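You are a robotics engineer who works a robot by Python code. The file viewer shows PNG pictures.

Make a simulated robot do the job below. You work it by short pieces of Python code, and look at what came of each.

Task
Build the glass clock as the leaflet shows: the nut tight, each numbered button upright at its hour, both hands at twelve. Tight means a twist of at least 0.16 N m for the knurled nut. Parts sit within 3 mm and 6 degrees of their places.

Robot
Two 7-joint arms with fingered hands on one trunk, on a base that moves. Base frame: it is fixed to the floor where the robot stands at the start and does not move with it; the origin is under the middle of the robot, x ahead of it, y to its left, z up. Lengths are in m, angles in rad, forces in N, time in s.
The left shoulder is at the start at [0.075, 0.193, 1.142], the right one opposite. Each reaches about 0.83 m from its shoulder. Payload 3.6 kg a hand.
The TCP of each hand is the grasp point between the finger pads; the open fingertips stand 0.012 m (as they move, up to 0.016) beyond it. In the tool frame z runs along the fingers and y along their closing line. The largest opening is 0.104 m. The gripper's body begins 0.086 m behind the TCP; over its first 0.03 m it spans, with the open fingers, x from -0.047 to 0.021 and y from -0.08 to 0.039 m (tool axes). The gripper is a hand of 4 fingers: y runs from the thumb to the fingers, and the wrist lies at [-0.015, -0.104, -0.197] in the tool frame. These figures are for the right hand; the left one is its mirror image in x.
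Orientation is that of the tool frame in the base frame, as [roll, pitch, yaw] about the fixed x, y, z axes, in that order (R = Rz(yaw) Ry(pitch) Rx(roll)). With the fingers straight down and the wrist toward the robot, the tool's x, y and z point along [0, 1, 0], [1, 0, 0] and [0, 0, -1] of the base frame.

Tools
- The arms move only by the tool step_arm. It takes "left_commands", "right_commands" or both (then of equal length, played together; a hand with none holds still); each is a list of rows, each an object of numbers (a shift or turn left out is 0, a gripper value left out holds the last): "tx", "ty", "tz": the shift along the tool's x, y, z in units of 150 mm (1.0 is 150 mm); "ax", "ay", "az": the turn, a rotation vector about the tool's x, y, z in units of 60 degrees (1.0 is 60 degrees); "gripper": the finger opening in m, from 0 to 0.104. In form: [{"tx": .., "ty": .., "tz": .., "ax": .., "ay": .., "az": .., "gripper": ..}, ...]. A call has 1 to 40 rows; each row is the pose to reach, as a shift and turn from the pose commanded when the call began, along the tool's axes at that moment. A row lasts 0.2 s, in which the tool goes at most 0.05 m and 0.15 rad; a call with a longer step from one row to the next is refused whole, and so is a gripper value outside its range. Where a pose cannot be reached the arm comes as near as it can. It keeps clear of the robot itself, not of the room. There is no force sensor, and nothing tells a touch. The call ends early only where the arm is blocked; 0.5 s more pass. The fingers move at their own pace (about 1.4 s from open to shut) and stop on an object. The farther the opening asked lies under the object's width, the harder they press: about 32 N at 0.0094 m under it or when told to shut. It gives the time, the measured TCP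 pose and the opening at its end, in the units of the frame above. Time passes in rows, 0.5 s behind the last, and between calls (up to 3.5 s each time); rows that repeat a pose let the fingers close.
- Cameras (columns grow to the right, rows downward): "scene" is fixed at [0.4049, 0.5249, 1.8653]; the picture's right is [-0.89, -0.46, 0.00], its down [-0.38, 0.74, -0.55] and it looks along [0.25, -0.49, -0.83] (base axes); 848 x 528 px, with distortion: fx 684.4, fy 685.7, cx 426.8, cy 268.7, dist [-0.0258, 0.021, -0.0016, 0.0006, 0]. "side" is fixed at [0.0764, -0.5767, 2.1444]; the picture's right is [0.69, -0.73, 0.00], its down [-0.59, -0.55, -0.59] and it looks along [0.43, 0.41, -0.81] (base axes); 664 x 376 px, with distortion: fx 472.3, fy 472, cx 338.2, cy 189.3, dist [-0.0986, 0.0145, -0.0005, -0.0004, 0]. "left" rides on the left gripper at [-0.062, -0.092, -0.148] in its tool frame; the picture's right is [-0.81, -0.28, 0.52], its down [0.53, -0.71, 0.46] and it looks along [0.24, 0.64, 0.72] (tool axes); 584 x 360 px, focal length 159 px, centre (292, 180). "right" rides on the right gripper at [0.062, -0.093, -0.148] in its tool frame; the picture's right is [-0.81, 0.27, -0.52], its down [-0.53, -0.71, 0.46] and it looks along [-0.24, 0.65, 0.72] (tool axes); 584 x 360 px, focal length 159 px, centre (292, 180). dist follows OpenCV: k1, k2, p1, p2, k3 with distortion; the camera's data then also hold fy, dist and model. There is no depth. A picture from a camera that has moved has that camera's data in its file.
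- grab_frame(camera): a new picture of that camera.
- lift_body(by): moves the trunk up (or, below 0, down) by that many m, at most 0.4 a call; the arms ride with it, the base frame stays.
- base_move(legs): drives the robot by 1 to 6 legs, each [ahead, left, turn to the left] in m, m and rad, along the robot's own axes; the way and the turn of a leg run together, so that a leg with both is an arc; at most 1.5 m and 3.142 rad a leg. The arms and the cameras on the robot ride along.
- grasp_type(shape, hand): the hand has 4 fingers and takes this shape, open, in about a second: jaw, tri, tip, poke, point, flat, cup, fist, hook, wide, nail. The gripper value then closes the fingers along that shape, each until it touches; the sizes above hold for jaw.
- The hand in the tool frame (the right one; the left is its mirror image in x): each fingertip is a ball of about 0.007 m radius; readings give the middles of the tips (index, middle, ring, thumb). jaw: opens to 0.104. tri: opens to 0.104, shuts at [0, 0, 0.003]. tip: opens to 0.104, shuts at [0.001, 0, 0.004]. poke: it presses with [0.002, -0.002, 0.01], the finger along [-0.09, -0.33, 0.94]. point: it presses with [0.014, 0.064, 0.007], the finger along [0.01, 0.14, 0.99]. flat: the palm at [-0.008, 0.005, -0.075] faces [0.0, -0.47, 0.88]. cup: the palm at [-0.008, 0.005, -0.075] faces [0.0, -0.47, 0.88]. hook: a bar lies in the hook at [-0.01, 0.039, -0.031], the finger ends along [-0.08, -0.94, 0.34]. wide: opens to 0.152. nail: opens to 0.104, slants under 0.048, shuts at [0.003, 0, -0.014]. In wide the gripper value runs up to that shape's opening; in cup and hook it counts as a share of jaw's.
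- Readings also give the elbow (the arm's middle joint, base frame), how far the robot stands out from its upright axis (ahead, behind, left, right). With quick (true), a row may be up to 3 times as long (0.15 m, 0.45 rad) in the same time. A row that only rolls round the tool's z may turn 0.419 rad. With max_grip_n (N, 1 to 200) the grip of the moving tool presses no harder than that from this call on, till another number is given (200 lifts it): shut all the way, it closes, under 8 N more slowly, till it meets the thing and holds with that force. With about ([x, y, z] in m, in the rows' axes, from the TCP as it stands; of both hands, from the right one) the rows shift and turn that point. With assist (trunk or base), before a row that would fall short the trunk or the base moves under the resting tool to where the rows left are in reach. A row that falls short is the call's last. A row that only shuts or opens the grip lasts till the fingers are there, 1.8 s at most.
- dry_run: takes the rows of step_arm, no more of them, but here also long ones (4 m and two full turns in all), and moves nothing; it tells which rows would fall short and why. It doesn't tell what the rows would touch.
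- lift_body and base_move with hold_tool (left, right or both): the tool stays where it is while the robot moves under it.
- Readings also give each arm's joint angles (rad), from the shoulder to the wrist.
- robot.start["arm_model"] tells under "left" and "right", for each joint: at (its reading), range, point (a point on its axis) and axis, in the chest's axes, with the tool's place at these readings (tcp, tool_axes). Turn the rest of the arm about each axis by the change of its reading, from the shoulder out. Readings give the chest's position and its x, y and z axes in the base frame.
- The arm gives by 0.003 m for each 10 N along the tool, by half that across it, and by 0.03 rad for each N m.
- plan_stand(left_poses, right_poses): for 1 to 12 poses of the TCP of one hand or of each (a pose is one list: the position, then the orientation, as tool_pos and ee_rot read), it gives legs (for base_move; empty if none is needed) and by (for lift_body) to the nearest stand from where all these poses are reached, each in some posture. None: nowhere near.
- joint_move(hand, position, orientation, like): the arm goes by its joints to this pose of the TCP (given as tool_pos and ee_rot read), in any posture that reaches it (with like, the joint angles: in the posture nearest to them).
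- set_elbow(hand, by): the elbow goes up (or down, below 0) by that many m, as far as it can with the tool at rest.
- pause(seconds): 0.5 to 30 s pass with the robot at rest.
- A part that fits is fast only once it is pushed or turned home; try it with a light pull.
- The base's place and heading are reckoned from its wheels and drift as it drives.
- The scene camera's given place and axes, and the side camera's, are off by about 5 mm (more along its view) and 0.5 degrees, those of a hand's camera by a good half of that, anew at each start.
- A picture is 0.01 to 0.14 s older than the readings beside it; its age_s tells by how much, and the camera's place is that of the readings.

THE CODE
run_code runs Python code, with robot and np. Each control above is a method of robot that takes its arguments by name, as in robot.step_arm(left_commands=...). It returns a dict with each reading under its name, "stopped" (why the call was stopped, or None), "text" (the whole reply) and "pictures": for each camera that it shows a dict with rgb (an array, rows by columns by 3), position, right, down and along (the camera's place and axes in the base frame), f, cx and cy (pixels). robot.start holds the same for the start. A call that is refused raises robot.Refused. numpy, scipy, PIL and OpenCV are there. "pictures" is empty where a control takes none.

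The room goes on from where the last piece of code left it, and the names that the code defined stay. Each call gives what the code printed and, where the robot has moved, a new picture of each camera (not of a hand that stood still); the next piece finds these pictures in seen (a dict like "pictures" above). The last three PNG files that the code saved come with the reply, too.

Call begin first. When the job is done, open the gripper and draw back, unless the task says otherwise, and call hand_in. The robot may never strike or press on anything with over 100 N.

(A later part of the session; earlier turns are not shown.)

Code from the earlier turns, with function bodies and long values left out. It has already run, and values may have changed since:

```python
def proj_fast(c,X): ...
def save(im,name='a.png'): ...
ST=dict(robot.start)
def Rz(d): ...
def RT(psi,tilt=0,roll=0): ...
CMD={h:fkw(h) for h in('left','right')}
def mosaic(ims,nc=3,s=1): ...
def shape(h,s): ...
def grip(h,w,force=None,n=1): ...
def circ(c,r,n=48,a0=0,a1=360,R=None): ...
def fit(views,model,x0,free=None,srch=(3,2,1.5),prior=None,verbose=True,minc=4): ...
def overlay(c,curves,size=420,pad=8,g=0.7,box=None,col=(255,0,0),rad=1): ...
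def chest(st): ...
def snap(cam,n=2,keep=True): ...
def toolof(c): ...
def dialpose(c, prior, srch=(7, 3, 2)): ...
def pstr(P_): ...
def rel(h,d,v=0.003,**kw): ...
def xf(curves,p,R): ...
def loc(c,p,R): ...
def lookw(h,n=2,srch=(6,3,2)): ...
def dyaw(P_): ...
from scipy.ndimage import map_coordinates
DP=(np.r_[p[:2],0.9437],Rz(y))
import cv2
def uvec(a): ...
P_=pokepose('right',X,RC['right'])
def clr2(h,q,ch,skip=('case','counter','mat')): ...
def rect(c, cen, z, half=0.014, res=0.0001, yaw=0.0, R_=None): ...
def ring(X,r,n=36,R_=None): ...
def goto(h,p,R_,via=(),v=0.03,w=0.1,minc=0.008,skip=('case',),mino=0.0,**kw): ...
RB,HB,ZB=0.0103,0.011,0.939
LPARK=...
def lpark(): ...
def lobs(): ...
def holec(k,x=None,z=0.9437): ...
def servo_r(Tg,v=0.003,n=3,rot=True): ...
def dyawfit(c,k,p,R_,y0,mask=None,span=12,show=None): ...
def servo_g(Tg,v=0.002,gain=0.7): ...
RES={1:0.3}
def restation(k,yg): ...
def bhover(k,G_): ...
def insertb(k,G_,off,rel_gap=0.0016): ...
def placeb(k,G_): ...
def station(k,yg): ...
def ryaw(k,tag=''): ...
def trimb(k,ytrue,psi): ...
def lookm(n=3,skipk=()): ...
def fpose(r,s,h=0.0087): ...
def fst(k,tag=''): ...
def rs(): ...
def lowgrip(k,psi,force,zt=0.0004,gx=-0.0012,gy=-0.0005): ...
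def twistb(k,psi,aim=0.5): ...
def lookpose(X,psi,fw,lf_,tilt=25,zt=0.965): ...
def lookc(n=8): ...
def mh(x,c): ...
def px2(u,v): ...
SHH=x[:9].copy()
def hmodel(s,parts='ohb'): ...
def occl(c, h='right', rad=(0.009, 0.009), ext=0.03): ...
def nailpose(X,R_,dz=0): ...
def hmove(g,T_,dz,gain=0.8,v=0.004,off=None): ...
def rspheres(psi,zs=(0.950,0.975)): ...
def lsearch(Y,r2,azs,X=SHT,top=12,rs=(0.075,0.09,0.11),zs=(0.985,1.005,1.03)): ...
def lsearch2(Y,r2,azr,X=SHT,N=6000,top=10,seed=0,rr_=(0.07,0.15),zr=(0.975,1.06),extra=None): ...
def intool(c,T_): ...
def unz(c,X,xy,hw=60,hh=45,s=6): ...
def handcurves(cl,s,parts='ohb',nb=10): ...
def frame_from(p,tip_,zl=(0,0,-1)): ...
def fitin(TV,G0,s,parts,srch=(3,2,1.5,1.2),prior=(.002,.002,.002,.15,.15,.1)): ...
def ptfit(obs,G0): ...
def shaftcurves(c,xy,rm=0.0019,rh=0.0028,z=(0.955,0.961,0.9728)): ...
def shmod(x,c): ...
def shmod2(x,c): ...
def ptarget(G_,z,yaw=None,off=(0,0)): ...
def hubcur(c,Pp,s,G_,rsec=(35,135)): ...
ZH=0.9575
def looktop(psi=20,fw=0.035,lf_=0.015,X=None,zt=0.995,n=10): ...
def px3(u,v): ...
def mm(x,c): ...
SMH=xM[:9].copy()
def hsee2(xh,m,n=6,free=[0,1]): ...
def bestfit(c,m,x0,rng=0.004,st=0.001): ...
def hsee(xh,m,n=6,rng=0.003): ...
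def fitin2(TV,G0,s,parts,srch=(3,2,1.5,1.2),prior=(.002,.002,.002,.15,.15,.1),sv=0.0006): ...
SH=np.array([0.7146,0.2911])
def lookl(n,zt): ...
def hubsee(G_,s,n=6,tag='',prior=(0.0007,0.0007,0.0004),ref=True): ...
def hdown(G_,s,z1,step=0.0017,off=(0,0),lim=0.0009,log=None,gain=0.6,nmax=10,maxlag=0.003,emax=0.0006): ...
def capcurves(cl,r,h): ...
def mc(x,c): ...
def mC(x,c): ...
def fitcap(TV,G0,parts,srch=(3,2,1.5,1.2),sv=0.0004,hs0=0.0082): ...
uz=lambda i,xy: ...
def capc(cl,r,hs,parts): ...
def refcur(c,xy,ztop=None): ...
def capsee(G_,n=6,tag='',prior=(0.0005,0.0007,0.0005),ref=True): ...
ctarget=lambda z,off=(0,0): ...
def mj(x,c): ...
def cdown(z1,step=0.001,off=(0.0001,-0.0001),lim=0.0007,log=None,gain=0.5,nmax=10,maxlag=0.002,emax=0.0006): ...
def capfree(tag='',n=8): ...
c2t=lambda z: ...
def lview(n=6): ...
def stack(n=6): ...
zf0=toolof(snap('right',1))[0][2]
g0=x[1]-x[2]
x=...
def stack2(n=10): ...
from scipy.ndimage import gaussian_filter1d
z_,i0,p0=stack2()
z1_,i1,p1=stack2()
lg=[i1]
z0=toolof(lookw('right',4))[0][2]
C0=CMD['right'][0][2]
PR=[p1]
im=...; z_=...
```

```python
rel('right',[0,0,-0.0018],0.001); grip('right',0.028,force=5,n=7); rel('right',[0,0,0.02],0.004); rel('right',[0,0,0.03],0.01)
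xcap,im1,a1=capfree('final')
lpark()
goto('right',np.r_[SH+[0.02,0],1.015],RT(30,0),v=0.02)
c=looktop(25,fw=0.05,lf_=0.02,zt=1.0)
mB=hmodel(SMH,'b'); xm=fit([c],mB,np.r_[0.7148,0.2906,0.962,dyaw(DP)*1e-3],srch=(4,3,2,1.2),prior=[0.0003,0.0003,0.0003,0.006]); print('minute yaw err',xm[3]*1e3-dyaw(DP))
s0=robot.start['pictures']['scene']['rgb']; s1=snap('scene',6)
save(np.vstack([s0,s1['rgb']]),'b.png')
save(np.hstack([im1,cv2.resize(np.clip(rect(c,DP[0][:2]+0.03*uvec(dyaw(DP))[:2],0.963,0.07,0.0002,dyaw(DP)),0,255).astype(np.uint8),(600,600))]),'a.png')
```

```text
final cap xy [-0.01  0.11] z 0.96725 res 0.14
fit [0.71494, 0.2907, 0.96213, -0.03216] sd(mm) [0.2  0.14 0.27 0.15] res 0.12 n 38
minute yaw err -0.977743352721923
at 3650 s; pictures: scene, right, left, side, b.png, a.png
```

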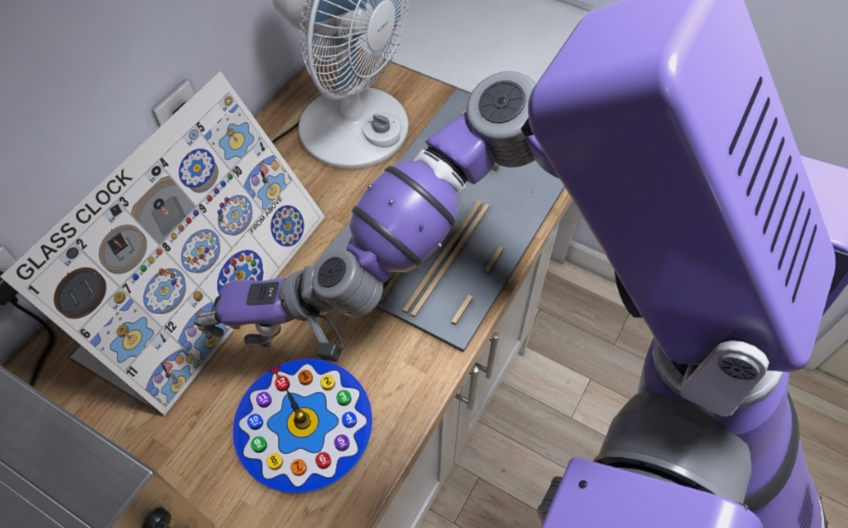

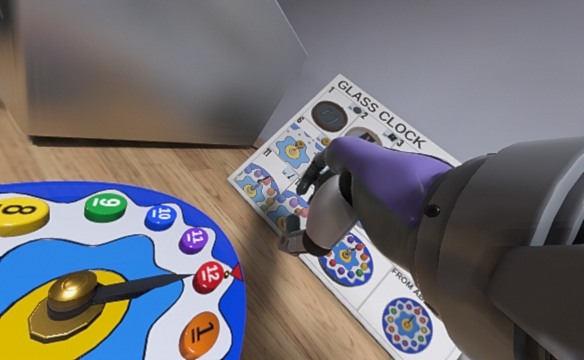

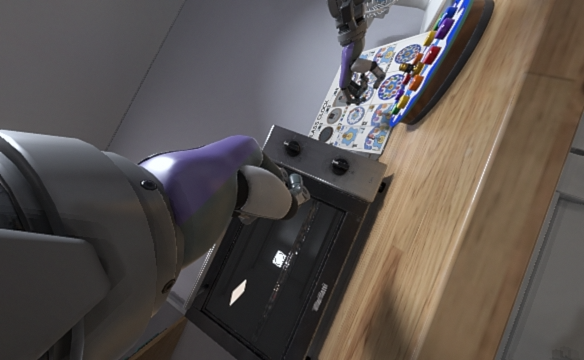

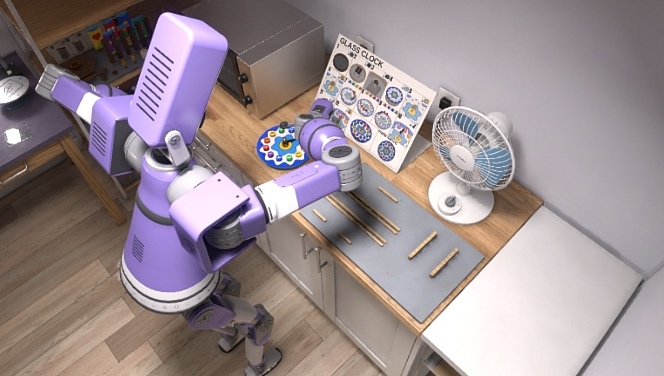

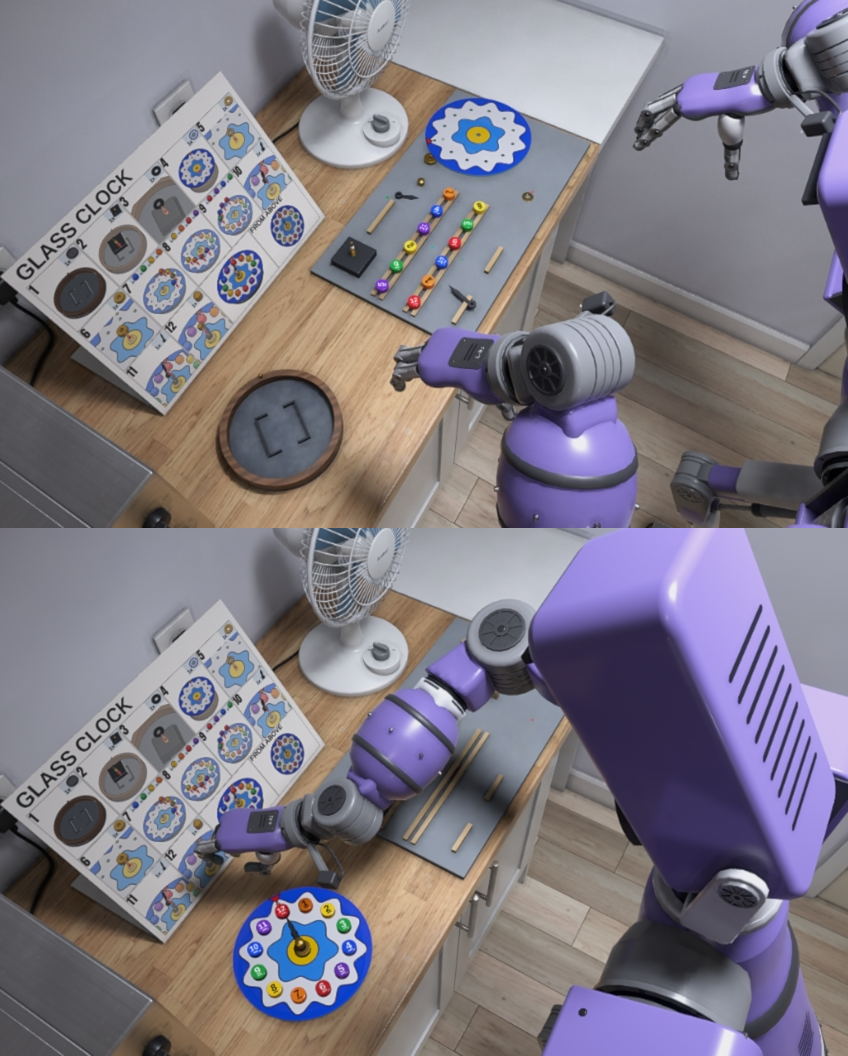

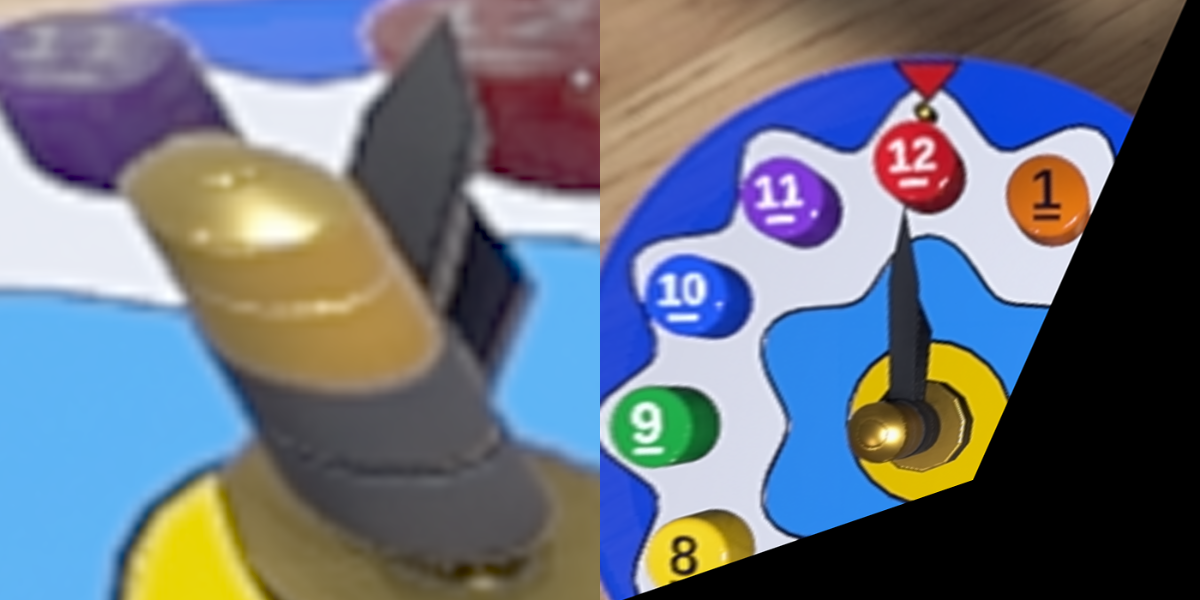

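```python
SV=[]
for k in (1,3,5,7,9,11):
    X=holec(k)+[0,0,HB]; P__=lookpose(X,15,0.05,0.015,25,zt=1.002); goto('right',*P__,v=0.025,minc=0.012); SV.append(lookw('right',8))
FIN={}; tiles=[]
for k in range(1,13):
    X=holec(k)+[0,0,HB+0.0003]; cand=[]
    for c in SV:
        uv=proj_fast(c,ring(X,0.011))
        if uv[:,0].min()<3 or uv[:,0].max()>272 or uv[:,1].max()>356: continue
        cand.append((cv2.contourArea(np.float32(uv)),c))
    cand.sort(key=lambda t:-t[0]); out=[]
    for j,(ar,c) in enumerate(cand[:2]):
        ims=[]; y,d,res=dyawfit(c,k,X,Rz(dyaw(DP)),0,show=ims); out.append((round(float(y),1),np.round(d,1).tolist(),round(float(res),2),int(ar)))
        if j==0: tiles.append(ims[0])
    FIN[k]=out; print(k,out,'earlier',round(float(RES[k]),1))
save(mosaic(tiles,6),'a.png')
```

```text
1 [(0.2, [0.2, -0.3], 0.03, 1720), (0.5, [-0.3, -0.1], 0.03, 381)] earlier 0.3
2 [(3.3, [-0.1, -0.3], 0.02, 745)] earlier 3.0
3 [(-0.1, [0.2, -0.3], 0.06, 1770), (0.1, [0.7, -0.4], 0.04, 717)] earlier -0.4
4 [(0.7, [0.7, -0.2], 0.04, 1302)] earlier -0.3
5 [(-1.2, [0.8, -0.0], 0.04, 1672)] earlier -1.3
6 [(3.0, [0.5, 0.3], 0.04, 1294)] earlier 2.7
7 [(1.1, [0.6, 0.3], 0.02, 1656), (0.7, [0.4, 0.4], 0.03, 711)] earlier 0.5
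8 [(-1.5, [0.1, 0.3], 0.05, 738), (-1.0, [0.5, 0.5], 0.02, 707)] earlier -1.6
9 [(2.2, [0.5, 0.3], 0.06, 1723), (1.9, [-0.1, 0.4], 0.06, 378)] earlier 2.1
10 [(1.0, [0.6, 0.2], 0.02, 2266), (0.9, [0.4, 0.4], 0.02, 899)] earlier 1.2
11 [(3.5, [0.4, 0.1], 0.03, 1726), (3.4, [0.1, 0.4], 0.02, 733)] earlier 3.2
12 [(3.6, [0.1, -0.1], 0.03, 892), (3.5, [-0.6, 0.0], 0.05, 252)] earlier 3.6
at 3657 s; pictures: scene, right, side, a.png
```

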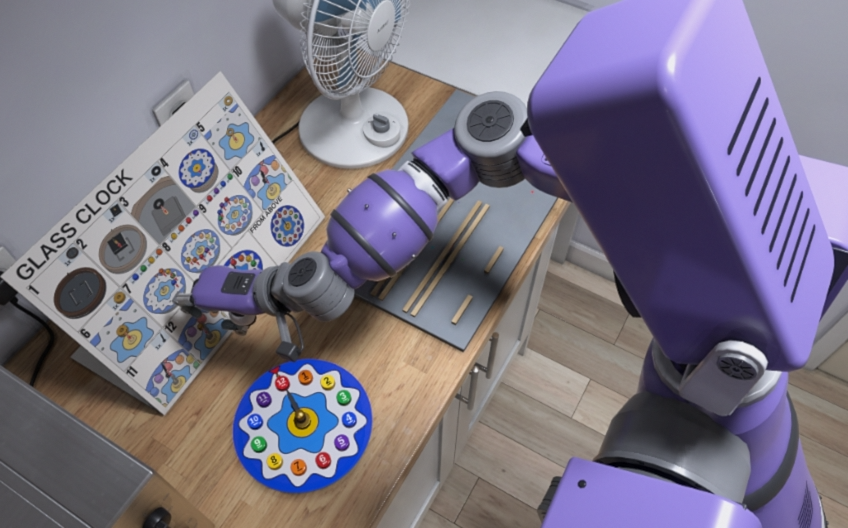

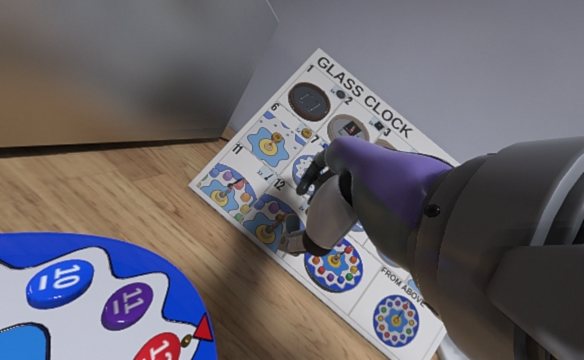

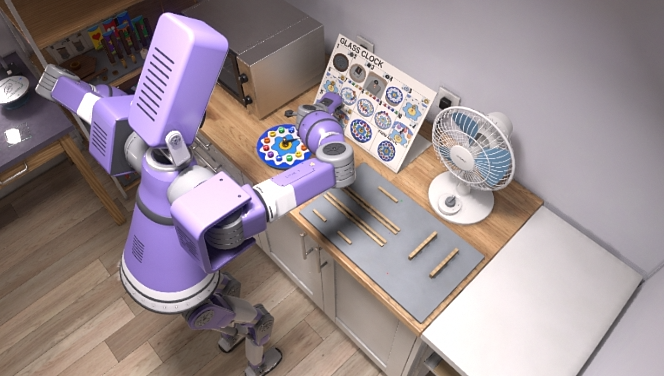

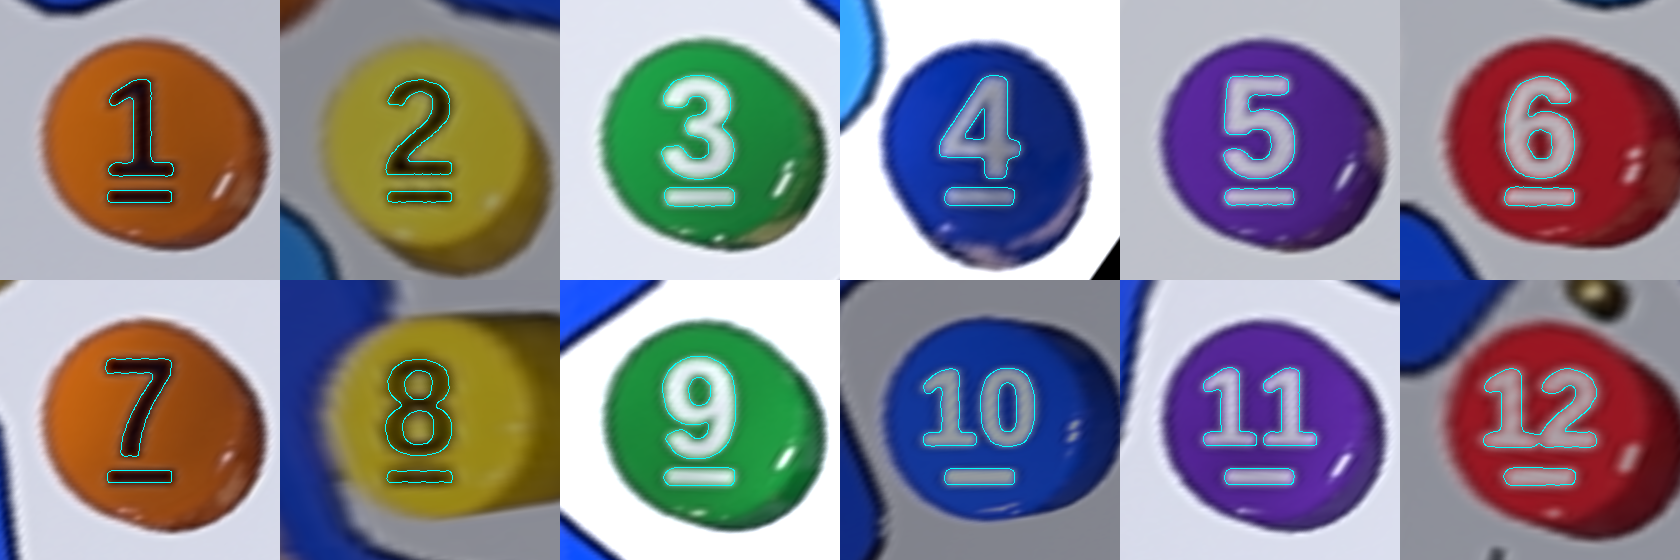

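```python
goto('right',np.array([0.78,0.15,1.06]),RT(15,10),v=0.025)
goto('right',np.array([0.62,-0.08,1.09]),RT(15,10),v=0.03)
shape('right','jaw'); grip('right',0.08,n=4)
goto('left',LPARK[0]+[-0.07,0.0,0.04],LPARK[1],v=0.02,skip=())
shape('left','jaw'); grip('left',0.08,n=4)
robot.pause(seconds=3)
s1=snap('scene',12); P_=dialpose(s1,DP); print(pstr(P_),ST['right_grip_width'],ST['left_grip_width'])
save(np.clip(rect(s1,P_[0][:2],0.955,0.11,0.00025,dyaw(P_)),0,255).astype(np.uint8),'a.png')
```

```text
Traceback (most recent call last):
  File "code469", line 2, in <module>
    goto('right',np.array([0.62,-0.08,1.09]),RT(15,10),v=0.03)
    ~~~~^^^^^^^^^^^^^^^^^^^^^^^^^^^^^^^^^^^^^^^^^^^^^^^^^^^^^^
  File "code311", line 11, in goto
    if 'every row is in reach' not in t: raise RuntimeError(t[:400])
                                         ^^^^^^^^^^^^^^^^^^^^^^^^^^^
RuntimeError: right hand would fall short: row 9, 10 (row 9: joint 4 at its end (1 is at the shoulder); short by 0.028 m and 0.0 rad; the last pose is in reach with the trunk moved by -0.2 m; with assist the robot looks for a place from which the rows are in reach)
right fingertips at the last pose, as now bent (base frame): [[0.642, -0.067, 1.108], [0.616, -0.087, 1.137], [0.616, -0.104, 1.145], [0.602, -0.08,
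at 3658 s; pictures: scene, right, side
```

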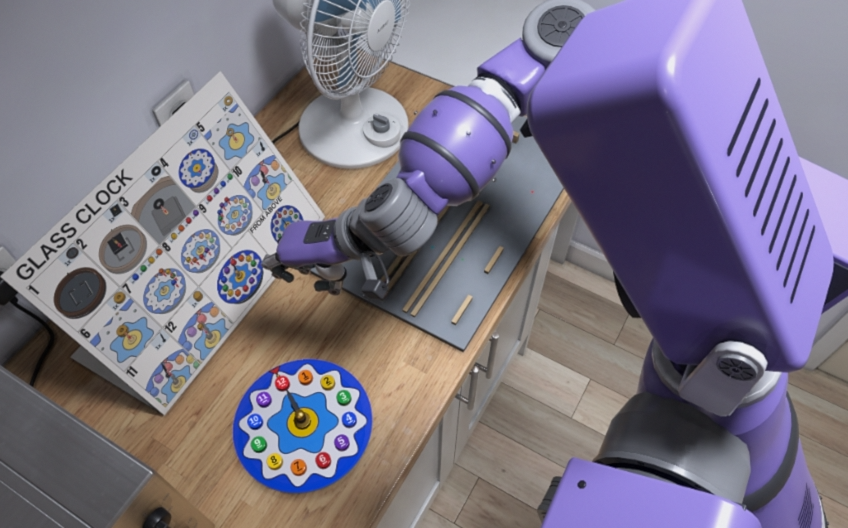

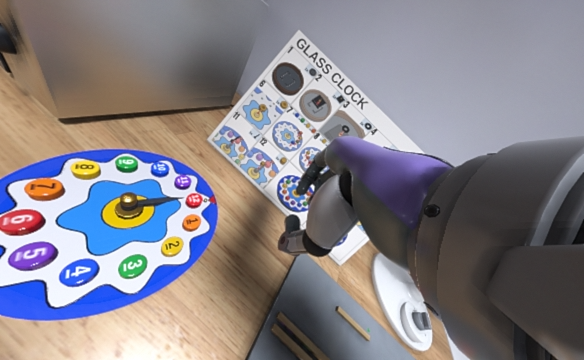

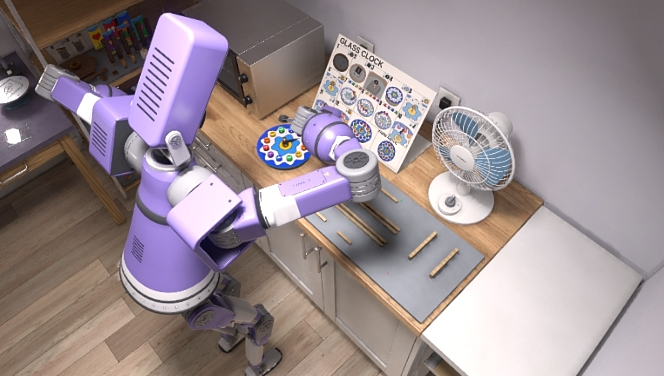

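```python
goto('right',np.array([0.72,-0.05,1.06]),RT(15,5),v=0.03)
shape('right','jaw'); grip('right',0.08,n=4)
try: goto('left',LPARK[0]+[-0.06,0.0,0.03],LPARK[1],v=0.02,skip=())
except RuntimeError as e: print(str(e)[:200])
print(clr2('left',np.array(ST['left_joint angles']),chest(ST),()))
assert clr2('left',np.array(ST['left_joint angles']),chest(ST),())[0]>0.05
shape('left','jaw'); grip('left',0.08,n=4)
robot.pause(seconds=3)
s1=snap('scene',12); P_=dialpose(s1,DP); print(pstr(P_),ST['right_grip_width'],ST['left_grip_width'])
save(np.clip(rect(s1,P_[0][:2],0.955,0.11,0.00025,dyaw(P_)),0,255).astype(np.uint8),'a.png')
```

```text
(0.121, 'oven/fing')
[0.7142 0.2912 0.946 ] yaw -30.75 tilt [-0.02  0.09] 0.0813 0.0785
at 3670 s; pictures: scene, right, left, side, a.png
```

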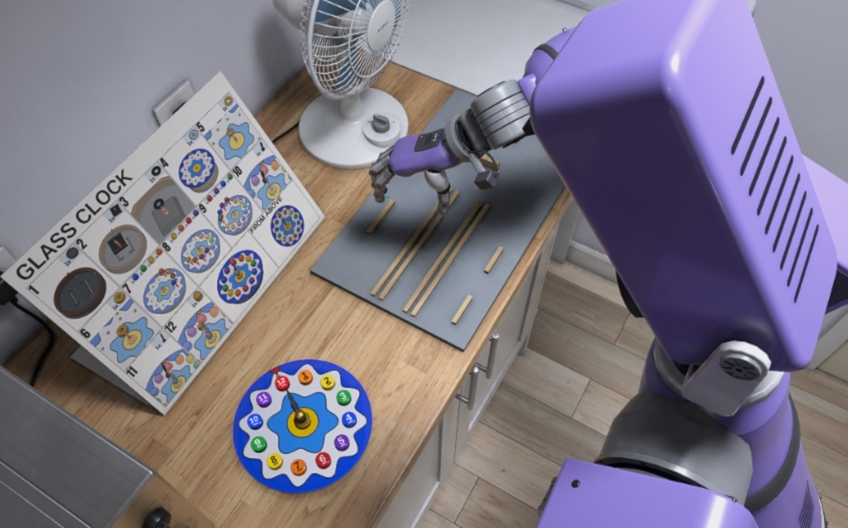

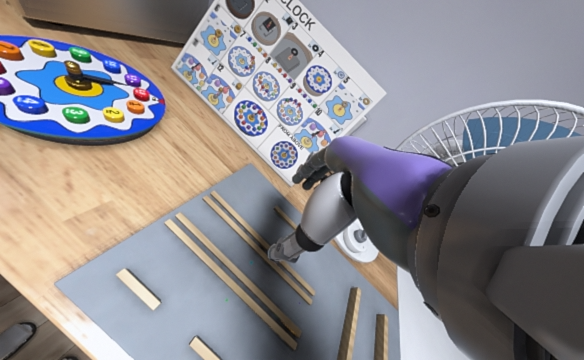

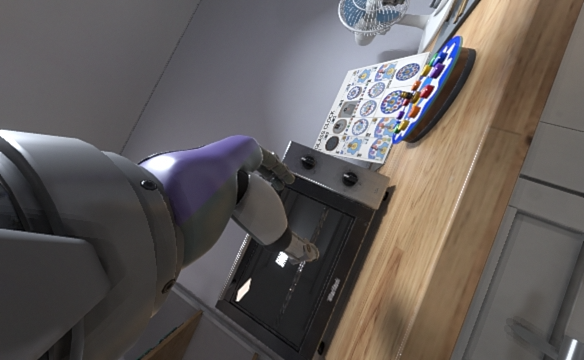

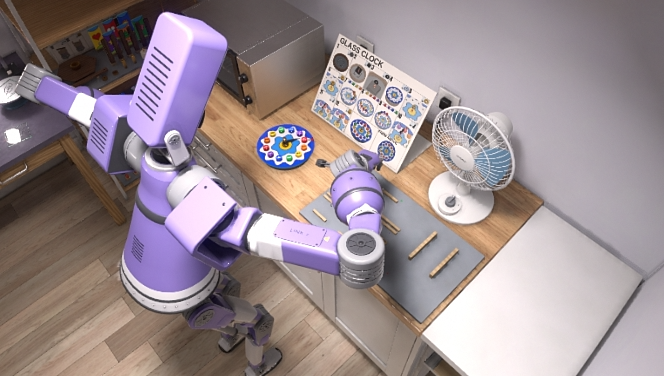

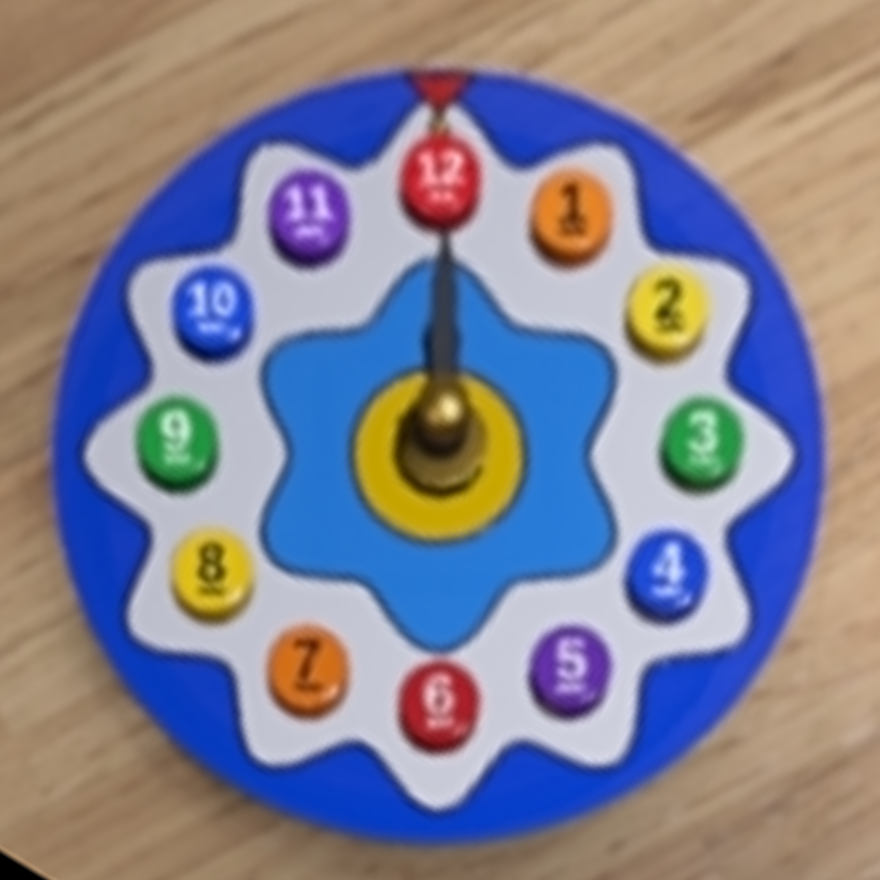

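Request:
hand_in()

```text
Handed in.
```

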